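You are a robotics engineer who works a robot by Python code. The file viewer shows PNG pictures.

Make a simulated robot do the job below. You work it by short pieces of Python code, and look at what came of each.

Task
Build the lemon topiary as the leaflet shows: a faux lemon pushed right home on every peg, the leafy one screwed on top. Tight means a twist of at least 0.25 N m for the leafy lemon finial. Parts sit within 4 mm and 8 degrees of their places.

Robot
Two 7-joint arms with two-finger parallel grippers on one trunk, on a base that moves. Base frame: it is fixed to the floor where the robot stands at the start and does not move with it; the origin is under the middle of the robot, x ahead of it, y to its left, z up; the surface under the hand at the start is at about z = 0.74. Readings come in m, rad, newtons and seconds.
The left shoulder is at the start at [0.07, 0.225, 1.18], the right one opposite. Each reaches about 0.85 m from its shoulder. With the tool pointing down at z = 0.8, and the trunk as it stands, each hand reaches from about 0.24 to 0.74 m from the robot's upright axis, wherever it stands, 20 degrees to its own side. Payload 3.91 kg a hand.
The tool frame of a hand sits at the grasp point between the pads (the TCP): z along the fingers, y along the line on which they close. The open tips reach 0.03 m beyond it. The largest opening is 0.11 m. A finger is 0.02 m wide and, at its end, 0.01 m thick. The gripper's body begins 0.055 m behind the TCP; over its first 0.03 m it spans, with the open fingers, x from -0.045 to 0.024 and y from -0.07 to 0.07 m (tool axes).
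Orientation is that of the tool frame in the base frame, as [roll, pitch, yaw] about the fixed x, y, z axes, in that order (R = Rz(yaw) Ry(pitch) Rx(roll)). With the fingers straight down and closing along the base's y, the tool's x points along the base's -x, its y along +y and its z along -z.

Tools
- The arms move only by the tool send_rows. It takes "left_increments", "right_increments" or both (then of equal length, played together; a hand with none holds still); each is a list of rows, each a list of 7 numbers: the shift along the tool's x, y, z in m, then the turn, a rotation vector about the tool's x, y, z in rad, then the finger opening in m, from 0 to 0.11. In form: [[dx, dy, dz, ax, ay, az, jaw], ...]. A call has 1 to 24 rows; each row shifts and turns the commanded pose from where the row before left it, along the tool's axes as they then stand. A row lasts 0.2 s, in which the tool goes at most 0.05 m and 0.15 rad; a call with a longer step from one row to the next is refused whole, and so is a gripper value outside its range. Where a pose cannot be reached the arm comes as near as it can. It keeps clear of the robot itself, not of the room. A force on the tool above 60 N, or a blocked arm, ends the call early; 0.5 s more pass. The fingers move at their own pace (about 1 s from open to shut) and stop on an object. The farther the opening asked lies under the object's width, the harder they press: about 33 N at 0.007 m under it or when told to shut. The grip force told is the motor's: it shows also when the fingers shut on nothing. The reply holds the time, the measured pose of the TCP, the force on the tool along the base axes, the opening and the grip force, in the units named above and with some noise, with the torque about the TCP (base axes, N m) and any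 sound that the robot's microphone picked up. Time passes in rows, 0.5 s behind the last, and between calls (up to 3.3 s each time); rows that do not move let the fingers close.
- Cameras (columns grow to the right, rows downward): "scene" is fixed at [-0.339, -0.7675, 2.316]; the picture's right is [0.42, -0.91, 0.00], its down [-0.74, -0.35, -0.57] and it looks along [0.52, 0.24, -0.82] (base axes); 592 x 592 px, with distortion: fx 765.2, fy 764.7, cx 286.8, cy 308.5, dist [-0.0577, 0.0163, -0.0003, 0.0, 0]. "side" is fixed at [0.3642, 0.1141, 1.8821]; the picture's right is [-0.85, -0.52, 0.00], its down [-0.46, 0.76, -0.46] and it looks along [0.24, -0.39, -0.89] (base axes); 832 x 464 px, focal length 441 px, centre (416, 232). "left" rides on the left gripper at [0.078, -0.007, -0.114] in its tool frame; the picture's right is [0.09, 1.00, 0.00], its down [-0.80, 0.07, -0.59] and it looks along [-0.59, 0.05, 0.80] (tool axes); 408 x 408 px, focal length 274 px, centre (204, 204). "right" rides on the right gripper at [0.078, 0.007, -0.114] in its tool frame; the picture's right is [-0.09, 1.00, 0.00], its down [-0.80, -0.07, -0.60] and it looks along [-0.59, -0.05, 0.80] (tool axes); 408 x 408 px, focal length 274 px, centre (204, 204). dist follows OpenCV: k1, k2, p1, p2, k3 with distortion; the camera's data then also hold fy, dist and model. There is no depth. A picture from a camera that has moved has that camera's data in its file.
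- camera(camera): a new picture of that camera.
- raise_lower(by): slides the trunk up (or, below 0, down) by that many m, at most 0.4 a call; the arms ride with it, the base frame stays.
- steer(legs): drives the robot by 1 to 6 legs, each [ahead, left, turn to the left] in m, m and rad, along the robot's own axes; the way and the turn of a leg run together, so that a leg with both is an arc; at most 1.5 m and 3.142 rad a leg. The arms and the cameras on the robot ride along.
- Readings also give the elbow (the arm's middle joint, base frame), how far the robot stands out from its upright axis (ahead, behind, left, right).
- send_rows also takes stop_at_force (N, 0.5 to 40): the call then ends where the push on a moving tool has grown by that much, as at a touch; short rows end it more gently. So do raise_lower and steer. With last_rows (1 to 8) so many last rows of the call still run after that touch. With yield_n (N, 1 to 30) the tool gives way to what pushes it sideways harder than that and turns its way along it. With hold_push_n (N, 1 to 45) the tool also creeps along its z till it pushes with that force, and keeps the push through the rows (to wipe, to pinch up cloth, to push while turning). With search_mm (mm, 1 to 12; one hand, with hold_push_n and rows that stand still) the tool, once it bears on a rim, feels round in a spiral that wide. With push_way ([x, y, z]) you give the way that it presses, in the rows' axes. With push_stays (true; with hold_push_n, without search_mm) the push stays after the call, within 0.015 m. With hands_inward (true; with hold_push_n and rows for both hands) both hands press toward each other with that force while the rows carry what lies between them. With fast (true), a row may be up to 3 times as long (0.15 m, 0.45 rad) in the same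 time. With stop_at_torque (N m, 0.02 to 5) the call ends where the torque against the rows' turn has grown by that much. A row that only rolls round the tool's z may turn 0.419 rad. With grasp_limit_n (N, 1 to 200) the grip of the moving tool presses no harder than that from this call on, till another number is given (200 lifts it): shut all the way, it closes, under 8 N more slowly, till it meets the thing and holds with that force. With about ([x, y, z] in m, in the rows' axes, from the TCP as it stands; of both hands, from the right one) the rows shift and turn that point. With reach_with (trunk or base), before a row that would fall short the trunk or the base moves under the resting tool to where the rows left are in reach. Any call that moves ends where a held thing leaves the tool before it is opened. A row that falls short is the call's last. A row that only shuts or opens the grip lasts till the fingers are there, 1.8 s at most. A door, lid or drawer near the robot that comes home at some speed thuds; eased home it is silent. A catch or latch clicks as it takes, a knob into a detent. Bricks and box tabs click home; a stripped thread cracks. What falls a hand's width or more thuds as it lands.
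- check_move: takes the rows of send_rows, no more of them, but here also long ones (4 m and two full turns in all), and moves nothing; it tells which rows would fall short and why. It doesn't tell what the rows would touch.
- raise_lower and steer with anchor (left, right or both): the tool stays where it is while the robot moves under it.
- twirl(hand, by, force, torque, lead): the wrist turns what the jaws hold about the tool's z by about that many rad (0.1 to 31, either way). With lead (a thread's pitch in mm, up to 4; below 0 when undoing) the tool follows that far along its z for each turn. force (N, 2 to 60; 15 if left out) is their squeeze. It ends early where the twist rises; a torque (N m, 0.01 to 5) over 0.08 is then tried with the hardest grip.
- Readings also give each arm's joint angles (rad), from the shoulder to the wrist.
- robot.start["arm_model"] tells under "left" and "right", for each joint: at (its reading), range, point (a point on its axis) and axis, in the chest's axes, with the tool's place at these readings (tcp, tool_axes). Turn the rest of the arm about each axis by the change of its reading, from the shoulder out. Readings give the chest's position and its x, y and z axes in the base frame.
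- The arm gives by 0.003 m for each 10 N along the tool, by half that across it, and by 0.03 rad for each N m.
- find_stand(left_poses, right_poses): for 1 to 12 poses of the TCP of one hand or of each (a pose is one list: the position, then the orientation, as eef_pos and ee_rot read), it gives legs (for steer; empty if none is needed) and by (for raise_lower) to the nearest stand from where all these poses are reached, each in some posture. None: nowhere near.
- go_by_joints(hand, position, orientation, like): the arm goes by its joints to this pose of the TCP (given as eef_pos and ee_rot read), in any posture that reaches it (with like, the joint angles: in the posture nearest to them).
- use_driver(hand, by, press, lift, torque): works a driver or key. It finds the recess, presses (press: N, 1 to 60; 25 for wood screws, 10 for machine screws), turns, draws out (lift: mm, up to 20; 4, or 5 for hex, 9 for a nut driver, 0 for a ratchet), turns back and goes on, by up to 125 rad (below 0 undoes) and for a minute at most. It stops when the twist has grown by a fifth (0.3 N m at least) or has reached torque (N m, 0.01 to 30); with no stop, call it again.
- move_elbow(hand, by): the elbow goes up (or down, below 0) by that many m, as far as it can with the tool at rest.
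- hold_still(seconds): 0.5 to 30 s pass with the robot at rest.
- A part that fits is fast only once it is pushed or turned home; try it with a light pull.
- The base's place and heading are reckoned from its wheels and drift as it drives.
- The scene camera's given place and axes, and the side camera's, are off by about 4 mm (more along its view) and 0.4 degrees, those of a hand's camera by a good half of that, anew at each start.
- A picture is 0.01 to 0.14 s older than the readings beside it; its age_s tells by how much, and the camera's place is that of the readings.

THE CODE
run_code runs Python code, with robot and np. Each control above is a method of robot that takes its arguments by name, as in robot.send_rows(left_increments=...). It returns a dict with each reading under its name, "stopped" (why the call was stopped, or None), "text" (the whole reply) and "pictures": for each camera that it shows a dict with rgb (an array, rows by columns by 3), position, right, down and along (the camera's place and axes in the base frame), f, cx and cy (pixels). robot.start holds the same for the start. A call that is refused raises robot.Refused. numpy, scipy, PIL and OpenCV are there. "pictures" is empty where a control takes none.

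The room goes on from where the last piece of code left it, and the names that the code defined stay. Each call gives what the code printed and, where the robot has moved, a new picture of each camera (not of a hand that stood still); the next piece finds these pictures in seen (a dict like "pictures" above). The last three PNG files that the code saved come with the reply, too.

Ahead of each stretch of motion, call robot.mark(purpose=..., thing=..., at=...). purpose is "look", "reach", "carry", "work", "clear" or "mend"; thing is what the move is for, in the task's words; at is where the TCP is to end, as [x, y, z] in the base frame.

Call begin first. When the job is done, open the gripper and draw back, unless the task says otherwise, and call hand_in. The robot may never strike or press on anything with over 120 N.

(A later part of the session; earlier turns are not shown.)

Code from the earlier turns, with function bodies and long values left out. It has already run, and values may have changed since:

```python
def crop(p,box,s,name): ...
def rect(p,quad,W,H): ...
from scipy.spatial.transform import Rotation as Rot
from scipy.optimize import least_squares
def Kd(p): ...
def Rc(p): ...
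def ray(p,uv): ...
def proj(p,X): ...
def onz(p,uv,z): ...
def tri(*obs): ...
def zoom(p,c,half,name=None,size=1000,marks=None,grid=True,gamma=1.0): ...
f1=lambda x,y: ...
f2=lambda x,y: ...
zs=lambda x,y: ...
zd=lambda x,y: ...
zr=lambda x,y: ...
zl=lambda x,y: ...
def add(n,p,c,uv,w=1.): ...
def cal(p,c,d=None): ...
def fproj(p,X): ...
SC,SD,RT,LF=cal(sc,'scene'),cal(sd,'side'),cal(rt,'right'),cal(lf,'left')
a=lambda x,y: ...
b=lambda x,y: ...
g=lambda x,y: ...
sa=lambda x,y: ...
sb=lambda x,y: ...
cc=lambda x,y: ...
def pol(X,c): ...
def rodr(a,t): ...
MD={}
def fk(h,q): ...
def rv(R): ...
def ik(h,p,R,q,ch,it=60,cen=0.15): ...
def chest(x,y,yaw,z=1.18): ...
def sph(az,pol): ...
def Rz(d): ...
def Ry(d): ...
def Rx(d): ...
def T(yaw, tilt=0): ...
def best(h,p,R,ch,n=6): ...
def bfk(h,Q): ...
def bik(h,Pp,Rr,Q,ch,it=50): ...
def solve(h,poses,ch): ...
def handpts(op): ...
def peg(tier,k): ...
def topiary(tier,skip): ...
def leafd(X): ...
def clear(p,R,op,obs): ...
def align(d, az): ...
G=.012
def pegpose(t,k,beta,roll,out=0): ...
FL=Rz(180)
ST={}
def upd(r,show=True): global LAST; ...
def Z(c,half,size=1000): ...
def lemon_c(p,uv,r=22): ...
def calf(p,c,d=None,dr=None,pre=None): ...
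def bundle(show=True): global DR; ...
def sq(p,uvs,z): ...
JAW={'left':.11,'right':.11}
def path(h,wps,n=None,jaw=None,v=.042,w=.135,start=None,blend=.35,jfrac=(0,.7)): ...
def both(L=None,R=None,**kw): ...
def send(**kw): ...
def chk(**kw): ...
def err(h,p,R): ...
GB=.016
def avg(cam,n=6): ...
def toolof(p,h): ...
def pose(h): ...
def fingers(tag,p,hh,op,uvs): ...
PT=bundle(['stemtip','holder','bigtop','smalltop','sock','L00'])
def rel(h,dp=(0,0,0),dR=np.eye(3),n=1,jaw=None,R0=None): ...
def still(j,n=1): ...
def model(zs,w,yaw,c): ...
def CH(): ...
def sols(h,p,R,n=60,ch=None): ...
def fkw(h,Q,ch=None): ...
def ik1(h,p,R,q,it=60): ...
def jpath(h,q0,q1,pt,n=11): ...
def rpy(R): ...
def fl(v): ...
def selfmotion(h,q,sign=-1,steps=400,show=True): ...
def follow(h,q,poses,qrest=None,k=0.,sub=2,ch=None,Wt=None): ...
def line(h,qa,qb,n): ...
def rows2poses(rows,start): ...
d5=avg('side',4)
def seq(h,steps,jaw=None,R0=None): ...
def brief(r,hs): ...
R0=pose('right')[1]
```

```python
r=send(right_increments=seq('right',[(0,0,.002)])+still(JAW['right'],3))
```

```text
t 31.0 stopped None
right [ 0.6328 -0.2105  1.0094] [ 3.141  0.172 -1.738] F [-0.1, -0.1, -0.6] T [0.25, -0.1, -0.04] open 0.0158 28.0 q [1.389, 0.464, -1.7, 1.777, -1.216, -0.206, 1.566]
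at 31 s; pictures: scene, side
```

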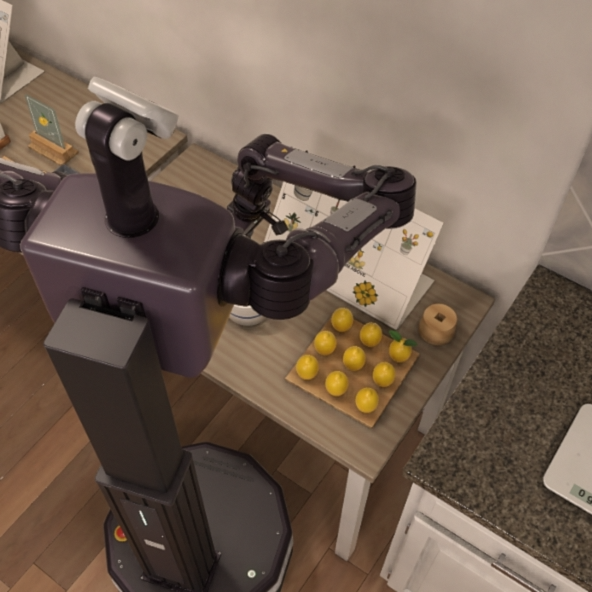

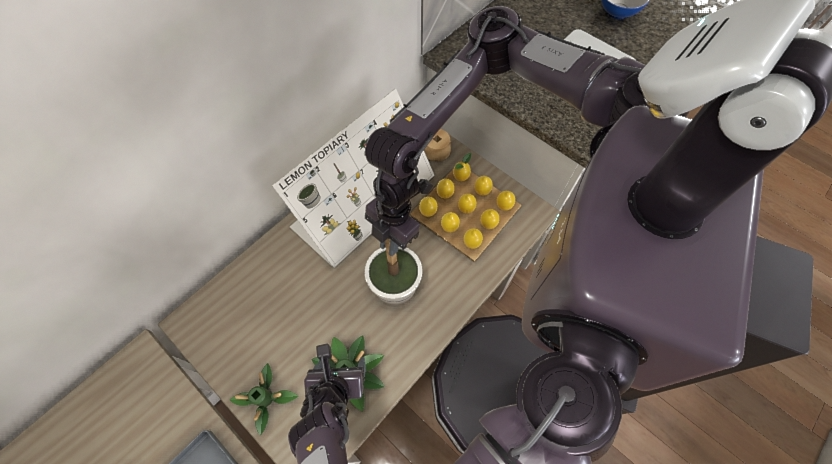

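```python
C0=np.array([.6327,-.2113,0]); ZC=.901
LEM={k:PT[k].copy() for k in PT if k[0]=='L' and k[1].isdigit()}
def pickpose(n,hd,beta,g=G,dz=0):
    R=T(hd,beta); return LEM[n]+[0,0,dz]-R[:,2]*g,R
def boardobs(gone):
    L=[]
    for k,c in list(LEM.items())+[('L22',LEM['L21']*2-LEM['L20'])]:
        if k not in gone: L+=[(*(c+[0,0,-.004]),.026),(*(c+[0,0,.006]),.0255),(*(c+[0,0,.03]),.008)]
    for y in np.arange(0,.6,.02): L.append((.31+y,-.735-y*.18-.02,.88,.022))
    return np.array(L)
for n,gone in[('L00',['L00']),('L01',['L00','L01']),('L02',['L00','L01','L02']),('L02',['L02']),('L01',['L01','L02']),('L12',['L00','L01','L02','L12']),('L11',['L00','L01','L02','L12','L11'])]:
    print(n,len(gone),[(hd,round(clear(*pickpose(n,hd,48),.064,boardobs(gone))*1000)) for hd in(-50,-30,-8,15,37,60,82)])
qn=np.array(ST['right_joint angles']); st0=pose('right')
def sim(h,q,st,wps,**kw):
    rows=path(h,wps,start=st,**kw); Ps=rows2poses(rows,st); Q,e=follow(h,q,Ps,sub=1); return Q,e,Ps
def mgn(h,q): return np.minimum(q-MD[h]['lo'],MD[h]['hi']-q).min()
for hd in(-8,15,37):
    pk=pickpose('L00',hd,48); up=(pk[0]+[0,0,.07],pk[1])
    Q,e,_=sim('right',qn,st0,[(st0[0]+[0,-.08,.04],st0[1]),up,pk]); qp=Q[-1]; print('hd',hd,np.round(qp,2),round(e.max(),3))
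    for t in(0,1):
      for k in range(4):
        pre=pegpose(t,k,(48,42)[t],0,.05); fin=pegpose(t,k,(48,42)[t],0,0)
        Q,e,_=sim('right',qp,pk,[up,(pre[0]+[0,0,.06],pre[1]),pre,fin]); print('    ',t,k,len(Q),np.round(Q[-1],2),round(e.max(),3),round(e[-1],3))
```

```text
L00 1 [(-50, 13), (-30, 7), (-8, 9), (15, 2), (37, -2), (60, -2), (82, -27)]
L01 2 [(-50, 12), (-30, 7), (-8, 9), (15, 2), (37, -4), (60, -3), (82, -1)]
L02 3 [(-50, 14), (-30, 14), (-8, 14), (15, 14), (37, 14), (60, -2), (82, -9)]
L02 1 [(-50, -1), (-30, 2), (-8, 9), (15, 7), (37, 14), (60, -2), (82, -9)]
L01 2 [(-50, -2), (-30, 2), (-8, 9), (15, 7), (37, 13), (60, 7), (82, 9)]
L12 4 [(-50, -1), (-30, 2), (-8, 9), (15, 7), (37, 14), (60, 0), (82, -7)]
L11 5 [(-50, -2), (-30, 2), (-8, 9), (15, 7), (37, 14), (60, 6), (82, 9)]
hd -8 [ 0.17  0.71 -1.83  1.57  1.28 -0.8   1.04] 0.0
     0 0 16 [ 0.27 -0.19 -0.27  1.46 -0.09 -1.87  0.72] 0.007 0.0
     0 1 20 [ 0.28 -0.18 -0.58  1.44 -0.2  -1.88 -0.46] 0.01 0.0
     0 2 30 [ 1.41  0.2  -1.92  1.78 -1.27 -0.35  0.32] 0.0 0.0
     0 3 21 [ 1.23  0.36 -2.57  2.36  1.47 -1.65 -3.  ] 1.0 0.231
     1 0 17 [ 0.31 -0.17 -0.48  1.64 -0.   -1.99  0.03] 0.072 0.0
     1 1 25 [ 0.04 -0.4  -0.27  1.77 -0.84 -2.01 -0.95] 0.073 0.026
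     1 2 26 [-0.26 -0.4  -0.49  1.94  1.47 -1.1   1.47] 0.174 0.127
     1 3 16 [ 0.16 -0.09 -0.35  1.84 -0.06 -2.01  1.51] 0.559 0.006
hd 15 [ 0.39  0.86 -2.12  1.62  1.1  -0.56  1.1 ] 0.0
     0 0 16 [ 1.35  0.25 -1.75  1.25 -1.31 -0.01  2.88] 0.011 0.0
     0 1 18 [ 1.43 -0.06 -1.92  1.22 -1.32 -0.01  1.61] 0.001 0.0
     0 2 28 [ 1.42  0.2  -1.92  1.78 -1.26 -0.34  0.32] 0.0 0.0
     0 3 23 [-0.1  -0.08 -0.29  1.91  0.02 -1.77  2.15] 0.001 0.0
     1 0 18 [ 1.65  0.16 -1.92  1.48 -1.23  0.11  2.42] 0.023 0.0
     1 1 22 [ 1.59  0.17 -1.83  1.69 -1.31 -0.01  1.04] 0.0 0.0
     1 2 28 [-0.26 -0.4  -0.49  1.94  1.47 -1.1   1.47] 0.176 0.127
     1 3 18 [ 0.18 -0.05 -0.4   1.84  0.06 -2.01  1.45] 0.082 0.006
hd 37 [ 0.45  1.   -2.09  1.63  0.83 -0.2   0.99] 0.0
     0 0 17 [ 1.37  0.25 -1.78  1.25 -1.29  0.02  2.9 ] 0.0 0.0
     0 1 17 [ 1.45 -0.06 -1.94  1.23 -1.31  0.01  1.62] 0.0 0.0
     0 2 25 [ 1.42  0.2  -1.93  1.78 -1.26 -0.34  0.32] 0.0 0.0
     0 3 26 [-0.11 -0.16 -0.18  1.91 -0.32 -1.77  2.35] 0.279 0.0
     1 0 18 [ 1.56  0.19 -1.8   1.46 -1.34  0.01  2.37] 0.0 0.0
     1 1 20 [ 1.6   0.16 -1.84  1.69 -1.3  -0.    1.05] 0.0 0.0
     1 2 30 [ 1.62  0.4  -1.88  1.93 -1.28 -0.06 -0.52] 0.0 0.0
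     1 3 20 [ 0.34  0.16 -0.42  1.59 -1.47 -1.3   3.  ] 0.171 0.122
at 31 s; pictures: none, as the robot has not moved
```

```python
def counterd(X):  # distance to the counter's block (top 0.9)
    n=np.array([.176,.984]); dy=(X[:,:2]-[.308,-.728])@n; dx=-(X[:,:2]-[.308,-.728])@np.array([.984,-.176]); dz=X[:,2]-.905
    return np.linalg.norm(np.maximum(np.c_[dx,dy,dz],0),axis=1)
def armpts(h,Q):
    cp,cR=CH(); t,R,pts,axs=bfk(h,np.atleast_2d(Q)); pts=pts@cR.T+cp; axs=axs@cR.T
    L=[pts[:,3]*(1-u)+pts[:,4]*u for u in np.linspace(0,1,7)]+[pts[:,5],pts[:,6]]+[pts[:,i]+s*.035*axs[:,i] for i in(4,5) for s in(-1,1)]
    return np.concatenate(L)
for hd in(15,25,37):
    pk=pickpose('L02',hd,48); up=(pk[0]+[0,0,.07],pk[1])
    Q,e,_=sim('right',qn,st0,[(st0[0]+[0,-.08,.04],st0[1]),up,pk]); qp=Q[-1]; X=armpts('right',Q); print('hd',hd,np.round(qp,2),round(e.max(),3),'counter',counterd(X).min(),'clear',clear(*pk,.064,boardobs(['L02'])),np.round(fkw('right',qp)[2][0,3:6],2).ravel())
    pre=pegpose(0,0,48,0,.05); fin=pegpose(0,0,48,0,0)
    Q,e,_=sim('right',qp,pk,[up,(pre[0]+[0,0,.06],pre[1]),pre,fin]); print('    ',len(Q),np.round(Q[-1],2),round(e.max(),3),round(e[-1],3))
print('counter',onz(SC,(407,472),.9),tri((SC,(407,472)),(SD,(505+650/7.143,80+672/7.143))))
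```

```text
hd 15 [ 0.4   1.08 -2.27  1.47  1.14 -0.3   1.37] 0.0 counter 0.060268700127882796 clear 0.006952223757901405 [ 0.39 -0.7   1.23  0.29 -0.66  0.96  0.34 -0.62  0.92]
     19 [ 1.33  0.25 -1.7   1.24 -1.34 -0.04  2.86] 0.0 0.0
hd 25 [ 0.42  1.11 -2.29  1.43  1.09 -0.13  1.32] 0.0 counter 0.0548034433080658 clear 0.00927667252533745 [ 0.39 -0.71  1.24  0.3  -0.68  0.97  0.35 -0.65  0.92]
     19 [ 1.36  0.25 -1.75  1.25 -1.31 -0.01  2.88] 0.0 0.0
hd 37 [ 0.46  1.14 -2.29  1.37  1.01  0.07  1.25] 0.0 counter 0.05404536615124602 clear 0.013981731390034002 [ 0.39 -0.71  1.25  0.32 -0.7   0.97  0.37 -0.67  0.92]
     19 [ 1.34  0.25 -1.73  1.24 -1.32 -0.02  2.88] 0.0 0.0
counter [ 0.3063 -0.7315  0.9   ] (array([ 0.3066, -0.7287,  0.8881]), [5.2, 5.2])
at 31 s; pictures: none, as the robot has not moved
```

```python
for beta in(25,32):
  for n,hd,k,roll in[('L02',5,2,180),('L02',30,3,180),('L02',30,3,170),('L12',37,3,180)]:
    pk=pickpose(n,hd,beta); up=(pk[0]+[0,0,.07],pk[1])
    Q,e,_=sim('right',qn,st0,[(st0[0]+[0,-.08,.04],st0[1]),up,pk]); qp=Q[-1]; X=armpts('right',Q); print(beta,n,'hd',hd,np.round(qp,2),round(e.max(),3),'counter',round(counterd(X).min(),3),'clear',round(clear(*pk,.064,boardobs(['L02',n])),3))
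    pre=pegpose(0,k,beta,roll,.05); fin=pegpose(0,k,beta,roll,0)
    Q,e,_=sim('right',qp,pk,[up,pre,fin]); print('    peg',k,len(Q),np.round(Q[-1],2),round(e.max(),3),round(clear(*fin,.064,topiary(0,(0,k))),3),np.round(fkw('right',Q[-1])[2][0,3:6],2).ravel())
```

```text
25 L02 hd 5 [ 0.68  1.29 -2.22  1.79  0.43 -0.48  1.59] 0.0 counter 0.135 clear 0.008
    peg 2 16 [-0.28 -0.12 -1.07  1.38  1.4   0.16  0.16] 0.004 0.015 [ 0.23 -0.41  1.09  0.31 -0.15  1.01  0.38 -0.16  0.99]
25 L02 hd 30 [ 0.73  1.34 -2.23  1.73  0.35 -0.2   1.23] 0.0 counter 0.117 clear 0.013
    peg 3 15 [ 0.87  0.96 -2.    1.62  0.49  0.57  0.93] 0.0 0.015 [ 0.47 -0.67  1.25  0.54 -0.52  1.02  0.59 -0.47  0.99]
25 L02 hd 30 [ 0.73  1.34 -2.23  1.73  0.35 -0.2   1.23] 0.0 counter 0.117 clear 0.013
    peg 3 14 [ 0.85  0.97 -2.    1.66  0.54  0.49  1.07] 0.0 0.014 [ 0.47 -0.67  1.25  0.53 -0.51  1.02  0.57 -0.46  0.99]
25 L12 hd 37 [ 0.8   1.31 -2.08  1.59  0.11 -0.04  1.2 ] 0.0 counter 0.11 clear 0.013
    peg 3 15 [ 0.84  0.97 -1.95  1.62  0.45  0.58  0.91] 0.0 0.015 [ 0.47 -0.67  1.25  0.54 -0.52  1.02  0.59 -0.47  0.99]
32 L02 hd 5 [ 0.6   1.24 -2.25  1.73  0.68 -0.48  1.51] 0.0 counter 0.117 clear 0.007
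    peg 2 16 [-0.29 -0.16 -1.02  1.27  1.39  0.34  0.24] 0.0 0.016 [ 0.23 -0.4   1.09  0.31 -0.15  0.99  0.38 -0.16  0.96]
32 L02 hd 30 [ 0.66  1.3  -2.28  1.66  0.58 -0.14  1.22] 0.0 counter 0.1 clear 0.013
    peg 3 15 [ 0.81  0.89 -2.01  1.5   0.69  0.67  1.02] 0.0 0.016 [ 0.47 -0.66  1.23  0.54 -0.52  0.99  0.59 -0.47  0.96]
32 L02 hd 30 [ 0.66  1.3  -2.28  1.66  0.58 -0.14  1.22] 0.0 counter 0.1 clear 0.013
    peg 3 14 [ 0.79  0.9  -2.02  1.55  0.74  0.57  1.15] 0.0 0.013 [ 0.47 -0.66  1.23  0.52 -0.51  0.99  0.57 -0.46  0.96]
32 L12 hd 37 [ 0.74  1.29 -2.12  1.54  0.32  0.03  1.2 ] 0.0 counter 0.091 clear 0.013
    peg 3 15 [ 0.77  0.9  -1.95  1.51  0.64  0.68  0.99] 0.0 0.016 [ 0.47 -0.66  1.23  0.54 -0.52  0.99  0.59 -0.47  0.96]
at 31 s; pictures: none, as the robot has not moved
```

```python
def pose(h):
    p1,R1_=toolof(robot.camera(camera=h)['pictures'][h],h)
    p2,R2_=np.array(ST[h+'_eef_pos'],float),Rot.from_euler('xyz',ST[h+'_ee_rot'])
    return (p1+p2)/2,Rot.concatenate([Rot.from_matrix(R1_),R2_]).mean().as_matrix()
robot.mark(purpose='clear',thing='stem',at=[.633,-.211,1.006])
r=send(right_increments=seq('right',[(0,0,-.004)])+still(.05))
st0=pose('right')
BIG=np.array([.6081,.046,0]); RB=T(-56,33)@FL; pB=BIG+[0,0,.788]-RB[:,2]*GB
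pk=pickpose('L02',30,25); hov=(pk[0]-pk[1][:,2]*.075,pk[1])
wr=[(st0[0]+[-.005,-.045,.025],st0[1]),(np.array([.52,-.5,.99]),T(45,22)),hov]
mv=both(L=dict(wps=[(pB,RB)],jaw=.07),R=dict(wps=wr,jaw=.068))
print(len(mv['left_increments'])); c=chk(**mv)
if 'every row is in reach' in c['text']:
    robot.mark(purpose='reach',thing='big leaf crown (left hand), first lemon (right hand)',at=fl(pB))
    r=send(**mv); err('left',pB,RB); err('right',*hov)
    l6,r6=avg('left',4),avg('right',4); L6,R6=calf(l6,'left'),calf(r6,'right')
    zoom(l6,(204,150),150,'a.png',size=1200,marks=proj(L6,[BIG+[0,0,.8063]])); zoom(r6,(204,130),130,'b.png',size=1040,marks=proj(R6,list(LEM.values())))
```

```text
t 32.1 stopped None
right [ 0.6353 -0.2103  1.0067] [ 3.139  0.17  -1.739] F [0.0, 0.1, -0.8] T [0.0, 0.02, 0.0] open 0.0496 0.1 q [1.381, 0.461, -1.705, 1.766, -1.21, -0.211, 1.557]
15
every row is in reach
t 36.1 stopped None
left [0.6053 0.052  0.8031] [ 3.138 -0.576 -0.97 ] F [0.3, -0.8, 0.5] T [-0.01, 0.0, 0.01] open 0.07 0.0 q [1.038, 0.906, -2.121, 1.393, -0.093, 0.168, -2.178]
right [ 0.4557 -0.6061  0.8603] [ 3.137  0.438 -2.614] F [0.6, 0.5, -0.8] T [-0.01, 0.02, 0.01] open 0.0673 0.0 q [0.805, 1.628, -2.26, 1.96, 0.283, -0.152, 1.073]
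left miss mm [ 0.9 -1.   1.2] deg [-0.12  0.12  0.31]
right miss mm [-0.6 -3.2 -0.6] deg [0.28 0.02 0.36]
at 36 s; pictures: scene, right, left, side, a.png, b.png
```

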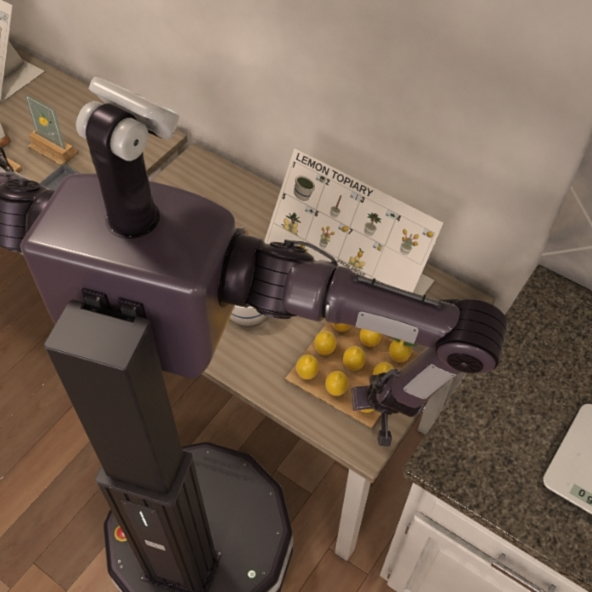

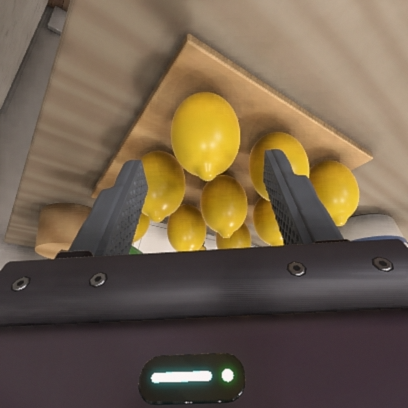

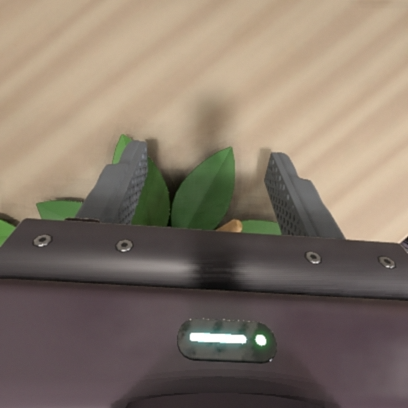

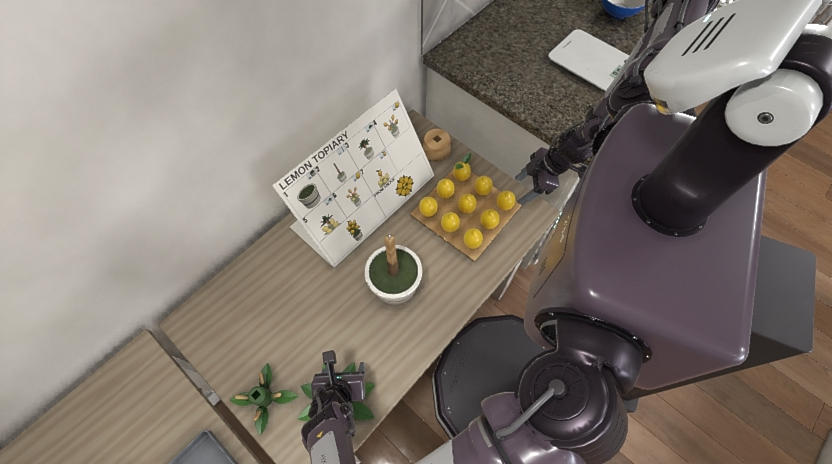

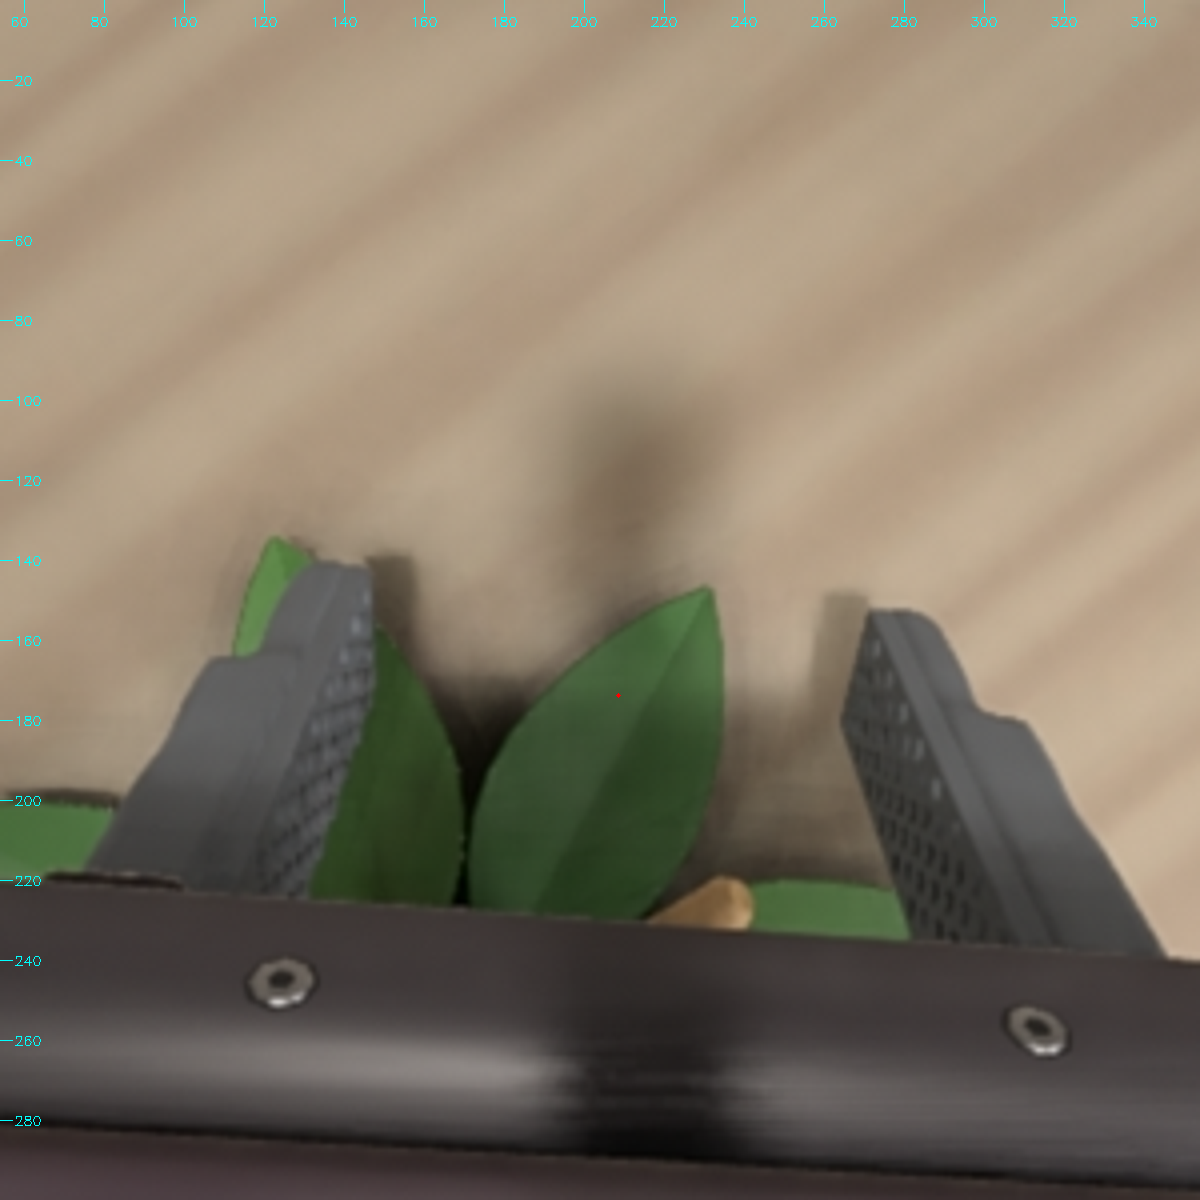

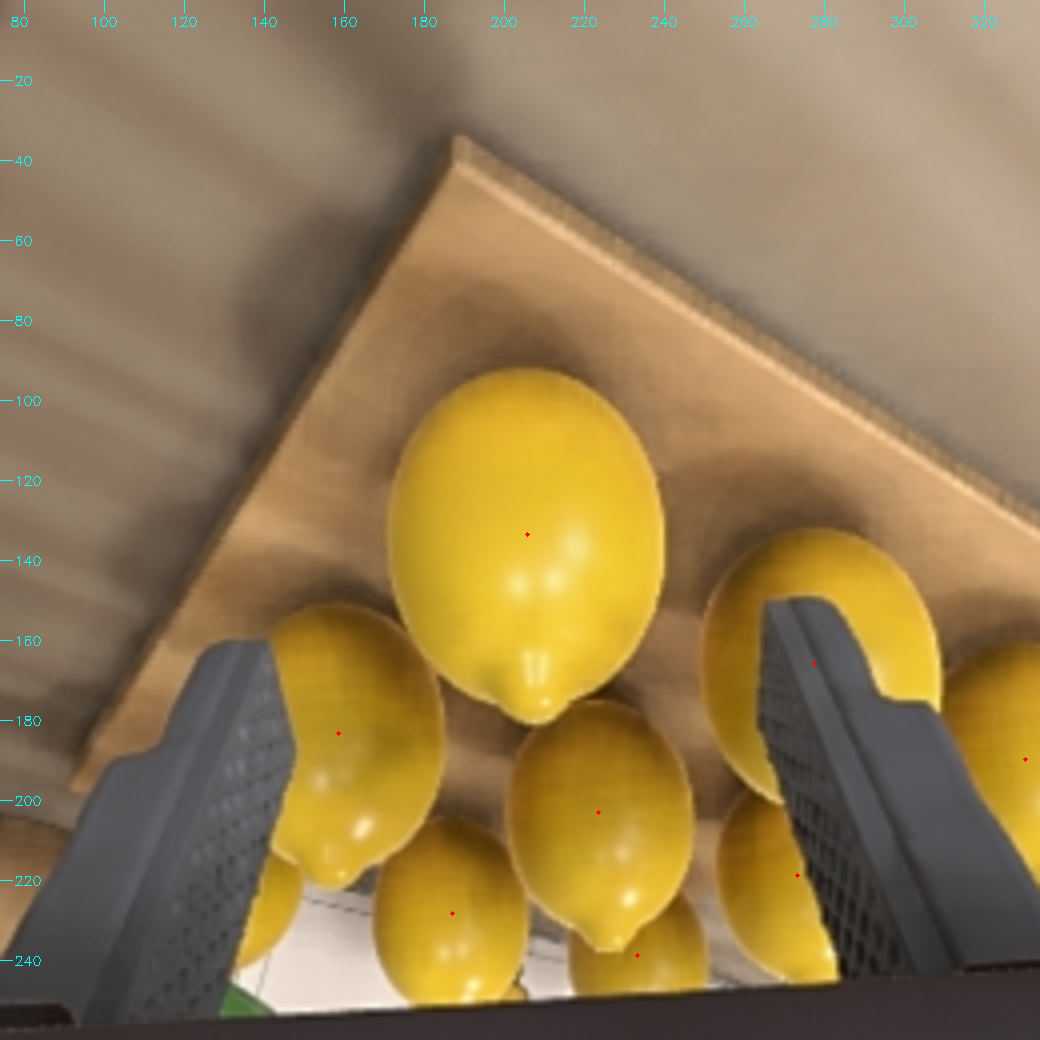

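```python
d6=avg('side',4); D6=calf(d6,'side')
zoom(d6,(340,395),55,'a.png',size=1100); zoom(d5,(340,395),55,'b.png',size=1100)
z6=Z((204,150),150,1200)
for u in[(275,537),(710,587)]: print(onz(L6,z6(*u),.749))
print({k:PT[k] for k in PT if k.startswith('tip')})
print(ST['chest position'],ST['chest axes'],ST['robot x, y, heading'],ST['trunk travel left (down, up)'])
print(np.round(np.array(mv['left_increments']),4)); print(r['text'])
```

```text
[0.669  0.0572 0.749 ]
[0.606  0.0171 0.749 ]
{'tip0': array([0.7042, 0.0661, 0.7485]), 'tip1': array([0.6613, 0.1279, 0.7505]), 'tip2': array([0.588 , 0.1418, 0.7491]), 'tip3': array([0.526 , 0.1005, 0.7471]), 'tip4': array([0.5121, 0.0261, 0.7476]), 'tip5': array([ 0.5547, -0.0358,  0.7484]), 'tip6': array([ 0.6279, -0.0496,  0.7493]), 'tip7': array([ 0.6897, -0.0079,  0.749 ])}
[0.2097, -0.2426, 1.3784] [[0.9916, 0.1291, -0.0023], [-0.1291, 0.9916, 0.0005], [0.0024, -0.0002, 1.0]] [0.2045, -0.2418, 0.13] [-0.872, 0.068]
[[-0.0005 -0.0001  0.0008 -0.     -0.      0.0001  0.07  ]
 [-0.0014 -0.0002  0.0025 -0.0001 -0.      0.0002  0.07  ]
 [-0.0024 -0.0003  0.0042 -0.0001 -0.      0.0004  0.07  ]
 [-0.0034 -0.0004  0.0059 -0.0001 -0.      0.0005  0.07  ]
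 [-0.0039 -0.0004  0.0067 -0.0001 -0.      0.0006  0.07  ]
 [-0.0039 -0.0004  0.0067 -0.0001 -0.      0.0006  0.07  ]
 [-0.0039 -0.0004  0.0067 -0.0001 -0.      0.0006  0.07  ]
 [-0.0039 -0.0004  0.0067 -0.0001 -0.      0.0006  0.07  ]
 [-0.0039 -0.0004  0.0067 -0.0001 -0.      0.0006  0.07  ]
 [-0.0039 -0.0004  0.0067 -0.0001 -0.      0.0006  0.07  ]
 [-0.0039 -0.0004  0.0067 -0.0001 -0.      0.0006  0.07  ]
 [-0.0034 -0.0004  0.0059 -0.0001 -0.      0.0005  0.07  ]
 [-0.0024 -0.0003  0.0042 -0.0001 -0.      0.0004  0.07  ]
 [-0.0014 -0.0002  0.0025 -0.0001 -0.      0.0002  0.07  ]
 [-0.0005 -0.0001  0.0008 -0.     -0.      0.0001  0.07  ]]
clock: 36.1
left_eef_pos: [0.6053, 0.052, 0.8031]
left_ee_rot: [3.138, -0.576, -0.97]
left_wrist_force: [0.3, -0.8, 0.5]
left_wrist_torque: [-0.01, 0.0, 0.01]
left_opening: 0.07
left_finger_force: 0.0
left_joint angles: [1.038, 0.906, -2.121, 1.393, -0.093, 0.168, -2.178]
left_elbow: [0.3813, 0.233, 1.2697]
right_eef_pos: [0.4557, -0.6061, 0.8603]
right_ee_rot: [3.137, 0.438, -2.614]
right_wrist_force: [0.6, 0.5, -0.8]
right_wrist_torque: [-0.01, 0.02, 0.01]
right_opening: 0.0673
right_finger_force: 0.0
right_joint angles: [0.805, 1.628, -2.26, 1.96, 0.283, -0.152, 1.073]
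right_elbow: [0.335, -0.758, 1.3688]
left joints allow a turn about the tool's z of: [1.047, -6.283]
right joints allow a turn about the tool's z of: [1.92, -4.014]
trunk travel left (down, up): [-0.872, 0.068]
robot x, y, heading: [0.2045, -0.2418, 0.13]
stands out: [0.484, 0.265, 0.524, 0.589]
chest position: [0.2097, -0.2426, 1.3784]
chest axes: [[0.9916, 0.1291, -0.0023], [-0.1291, 0.9916, 0.0005], [0.0024, -0.0002, 1.0]]
at 36 s; pictures: a.png, b.png
```

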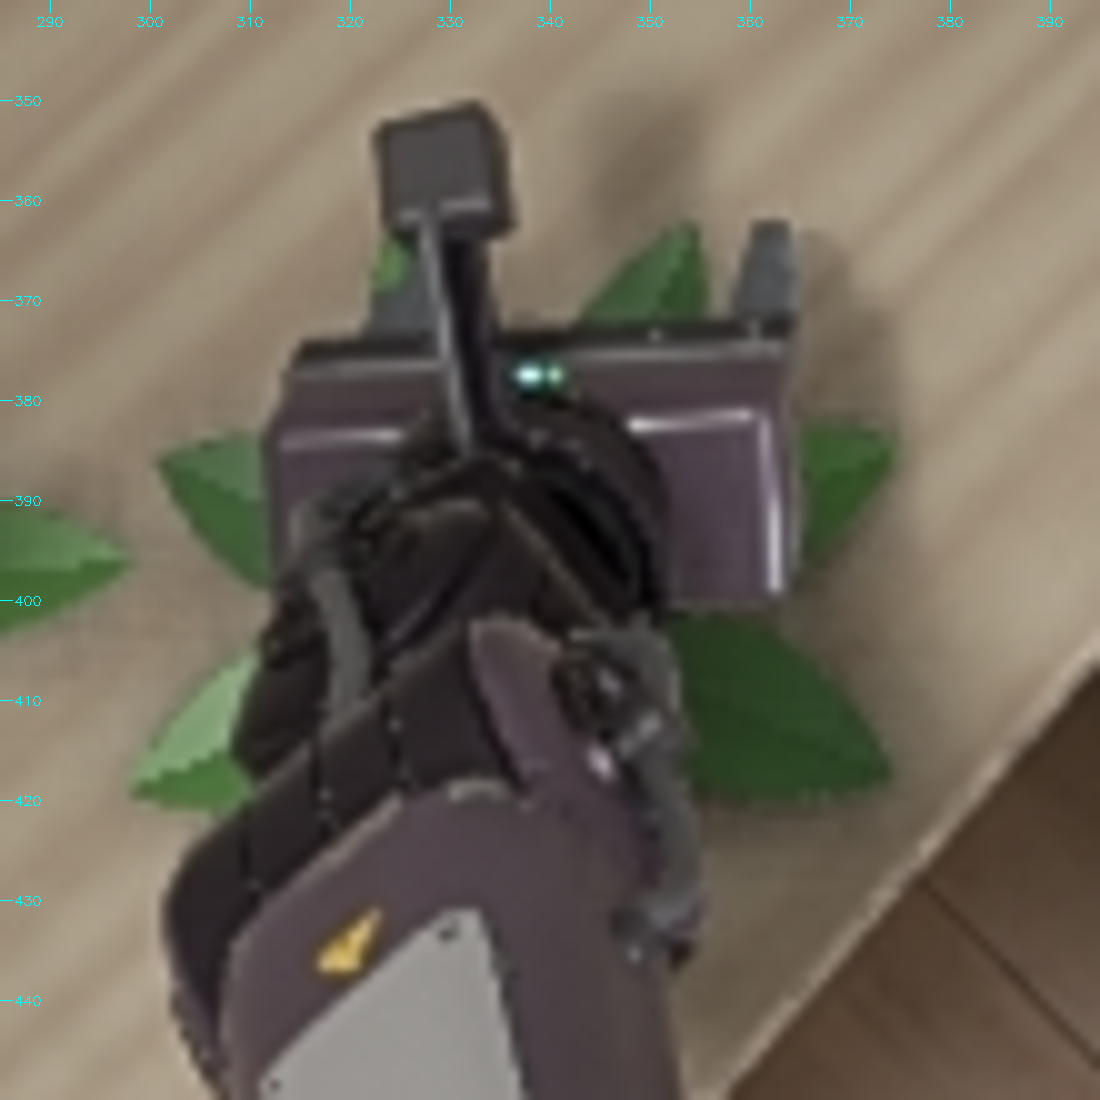

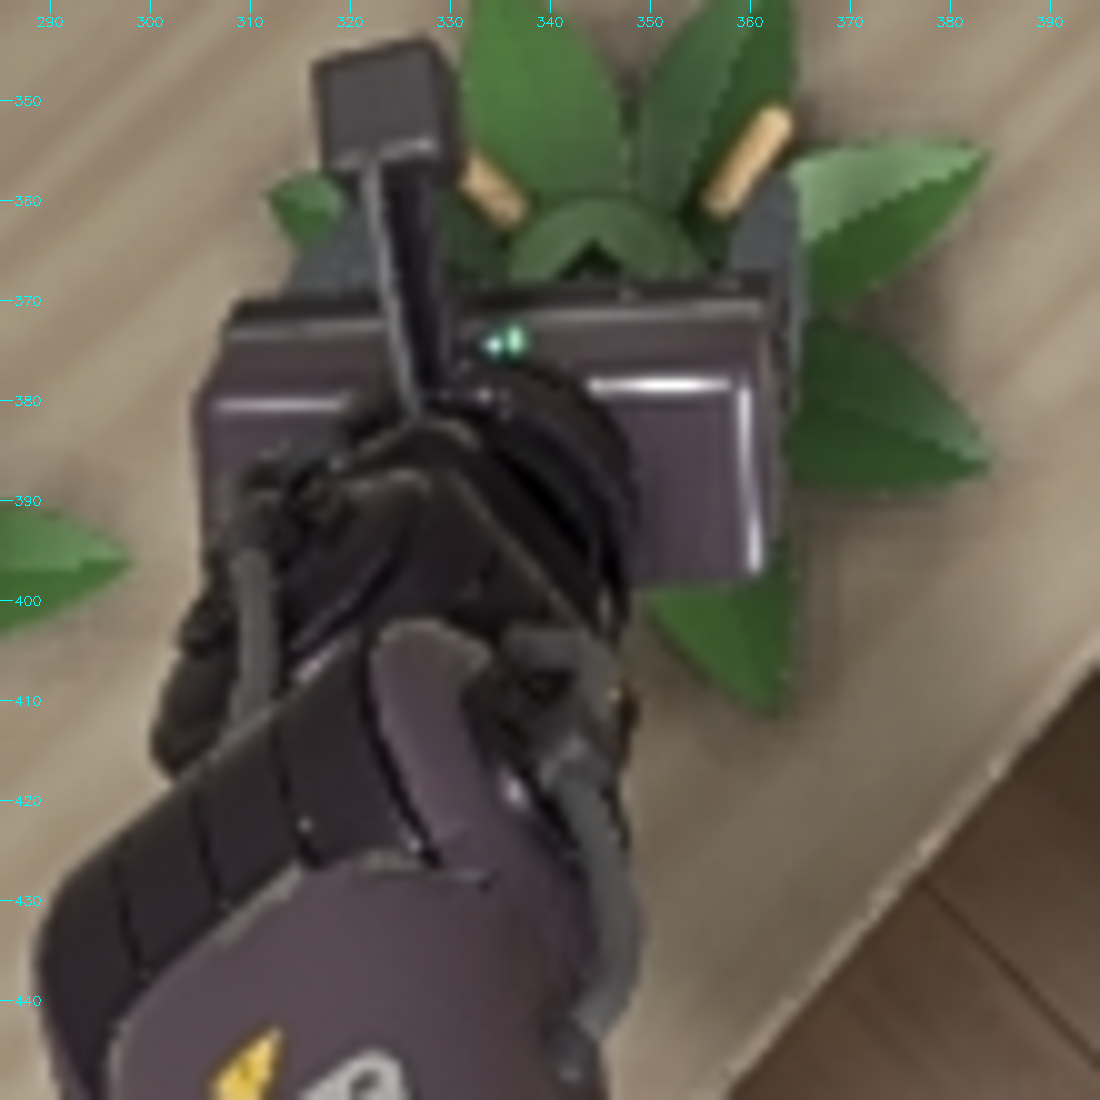

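```python
zz=Z((340,395),55,1100)
new={'tip7':onz(L6,z6(275,537),.749),'tip6':onz(L6,z6(710,587),.749),'tip0':onz(D6,zz(157,462),.749),'tip1':onz(D6,zz(128,792),.749),'tip4':onz(D6,zz(893,772),.749),'tip5':onz(D6,zz(897,443),.749)}
a_=np.array([PT[k][:2] for k in new]); b_=np.array([new[k][:2] for k in new])
s=least_squares(lambda x:((a_-BIG[:2])@Rz(x[2])[:2,:2].T+x[:2]-b_).ravel(),[.58,.11,0]); print(s.x,s.fun*1000)
BIG=np.array([s.x[0],s.x[1],0]); RB=T(-56+s.x[2],33)@FL; pB=BIG+[0,0,.788]-RB[:,2]*GB
p0,R0=pose('left')
robot.mark(purpose='mend',thing='big leaf crown',at=fl(pB+[0,0,.06]))
r=send(left_increments=path('left',[(p0+[0,0,.055],R0),(pB+[0,0,.06],RB)],v=.03)); err('left',pB+[0,0,.06],RB)
l7=avg('left',4); L7=calf(l7,'left'); zoom(l7,(204,150),140,'a.png',size=1120,marks=proj(L7,[BIG+[0,0,.8063]]))
```

```text
[ 0.5906  0.114  -1.9201] [ 1.431   0.1499  1.2369  0.6383 -0.1864 -1.0146 -0.5448 -0.3026 -0.9226  0.6946 -1.0141 -0.1654]
t 37.9 stopped None
left [0.587  0.1222 0.8604] [-3.141 -0.572 -1.012] F [0.6, -0.2, -0.9] T [-0.03, 0.0, -0.01] open 0.07 0.0 q [1.19, 1.143, -2.143, 1.515, -0.227, 0.288, -2.307]
left miss mm [ 0.8  1.8 -1.5] deg [ 0.21  0.14 -0.05]
at 38 s; pictures: scene, left, side, a.png
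```

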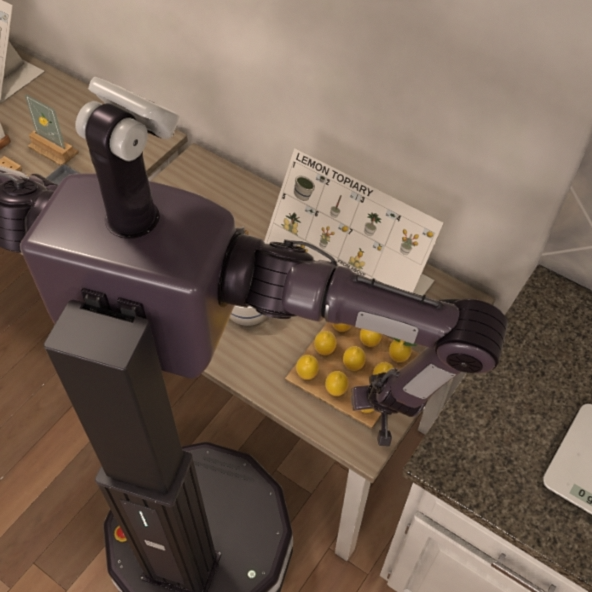

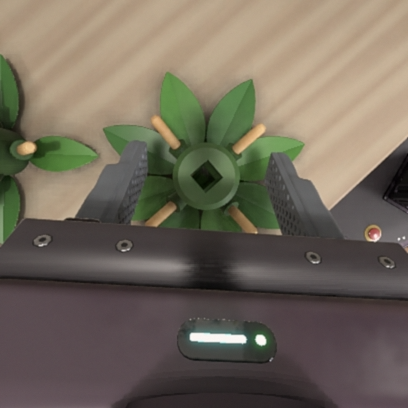

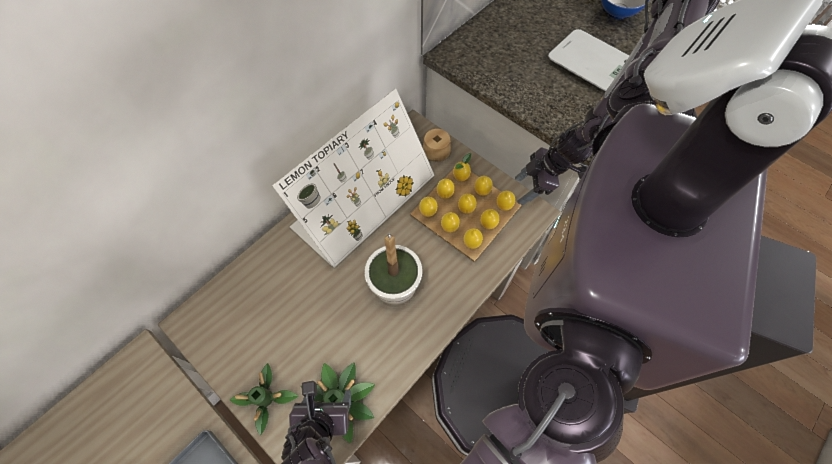

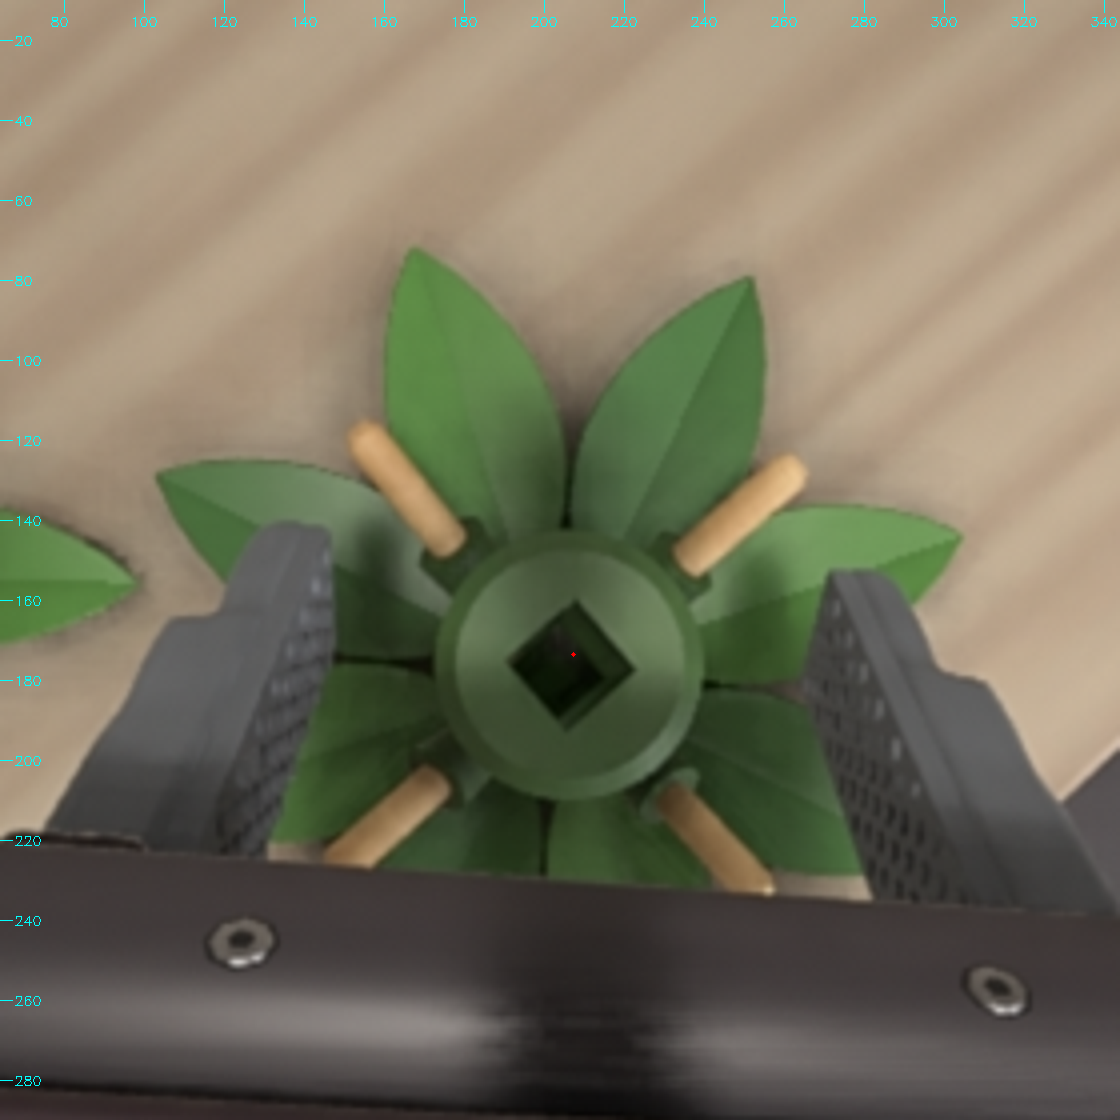

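```python
z7=Z((204,150),140,1120)
cn,ws,an,am=sq(L7,[z7(*u) for u in[(577,599),(636,669),(567,732),(508,662)]],.8063); print(cn,ws,an,am)
pt,Rt=toolof(l7,'left'); p0,R0=pose('left')
BIG=cn*[1,1,0]+(p0-pt)*[1,1,0]; RB=T(am-45,33)@FL; pB=BIG+[0,0,.788]-RB[:,2]*GB
robot.mark(purpose='reach',thing='big leaf crown',at=fl(pB))
r=send(left_increments=path('left',[(pB,RB)],v=.02),stop_at_force=5); err('left',pB,RB)
```

```text
[0.5896 0.1157 0.8063] [16.2 15.9 16.3 15.9] [-11.5 -13.2 -11.4 -13.6] -12.4
t 40.8 stopped None
left [0.5857 0.1222 0.8021] [-3.14  -0.578 -1.014] F [1.6, 0.4, 0.3] T [0.0, 0.01, -0.03] open 0.07 0.1 q [1.021, 0.997, -2.121, 1.304, -0.091, 0.339, -2.285]
left miss mm [0.7 0.1 0.2] deg [-0.07 -0.17 -0.61]
at 41 s; pictures: scene, left, side
```

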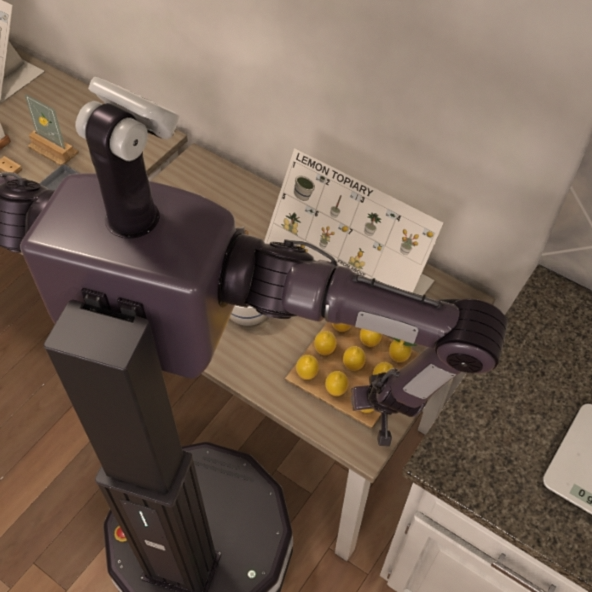

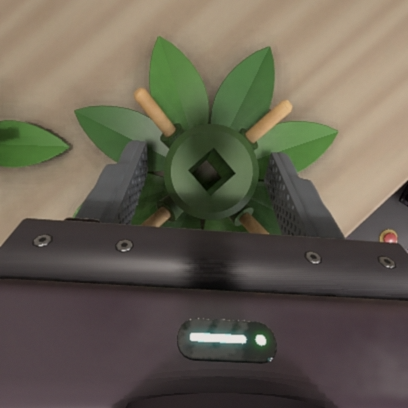

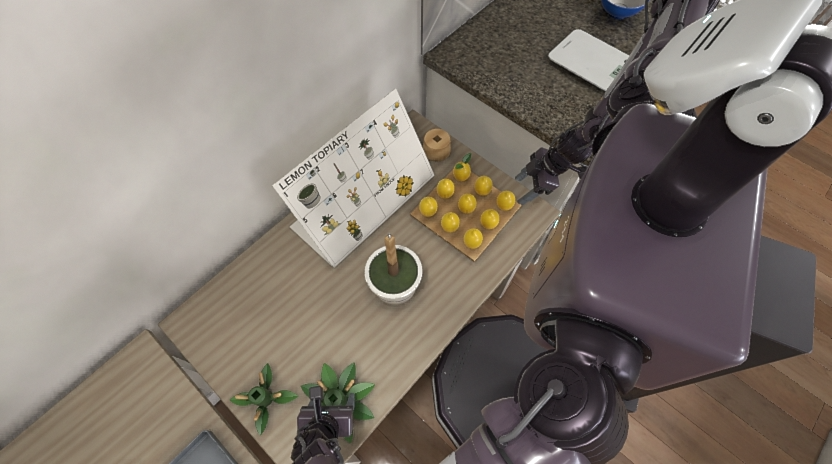

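```python
r=send(left_increments=still(.035))
l8=avg('left',4); L8=calf(l8,'left'); pg,Rg=pose('left')
zoom(l8,(208,160),90,'a.png',size=1080,gamma=.6)
RT_=T(-10.8-45,33)@FL; tgt=C0+[0,0,1.108]-RT_[:,2]*GB
mv=dict(left_increments=path('left',[(pg+[0,-.005,.10],Rg),(np.array([.61,-.06,1.135]),RT_),(tgt+[0,.02,.012],RT_),(tgt,RT_)],v=.04)); print(len(mv['left_increments'])); c=chk(**mv)
d8=avg('side',4); zoom(d8,(394,260),45,'b.png',size=990,marks=proj(calf(d8,'side'),[C0+[0,0,z] for z in(.8424,.9005,1.0325,1.047)]))
```

```text
t 41.7 stopped None
left [0.5856 0.1223 0.8017] [-3.138 -0.577 -1.005] F [0.0, -1.0, -0.3] T [0.03, -0.01, -0.02] open 0.0474 33.4 q [1.019, 1.0, -2.119, 1.309, -0.089, 0.332, -2.279]
17
every row is in reach
at 42 s; pictures: scene, left, side, a.png, b.png
```

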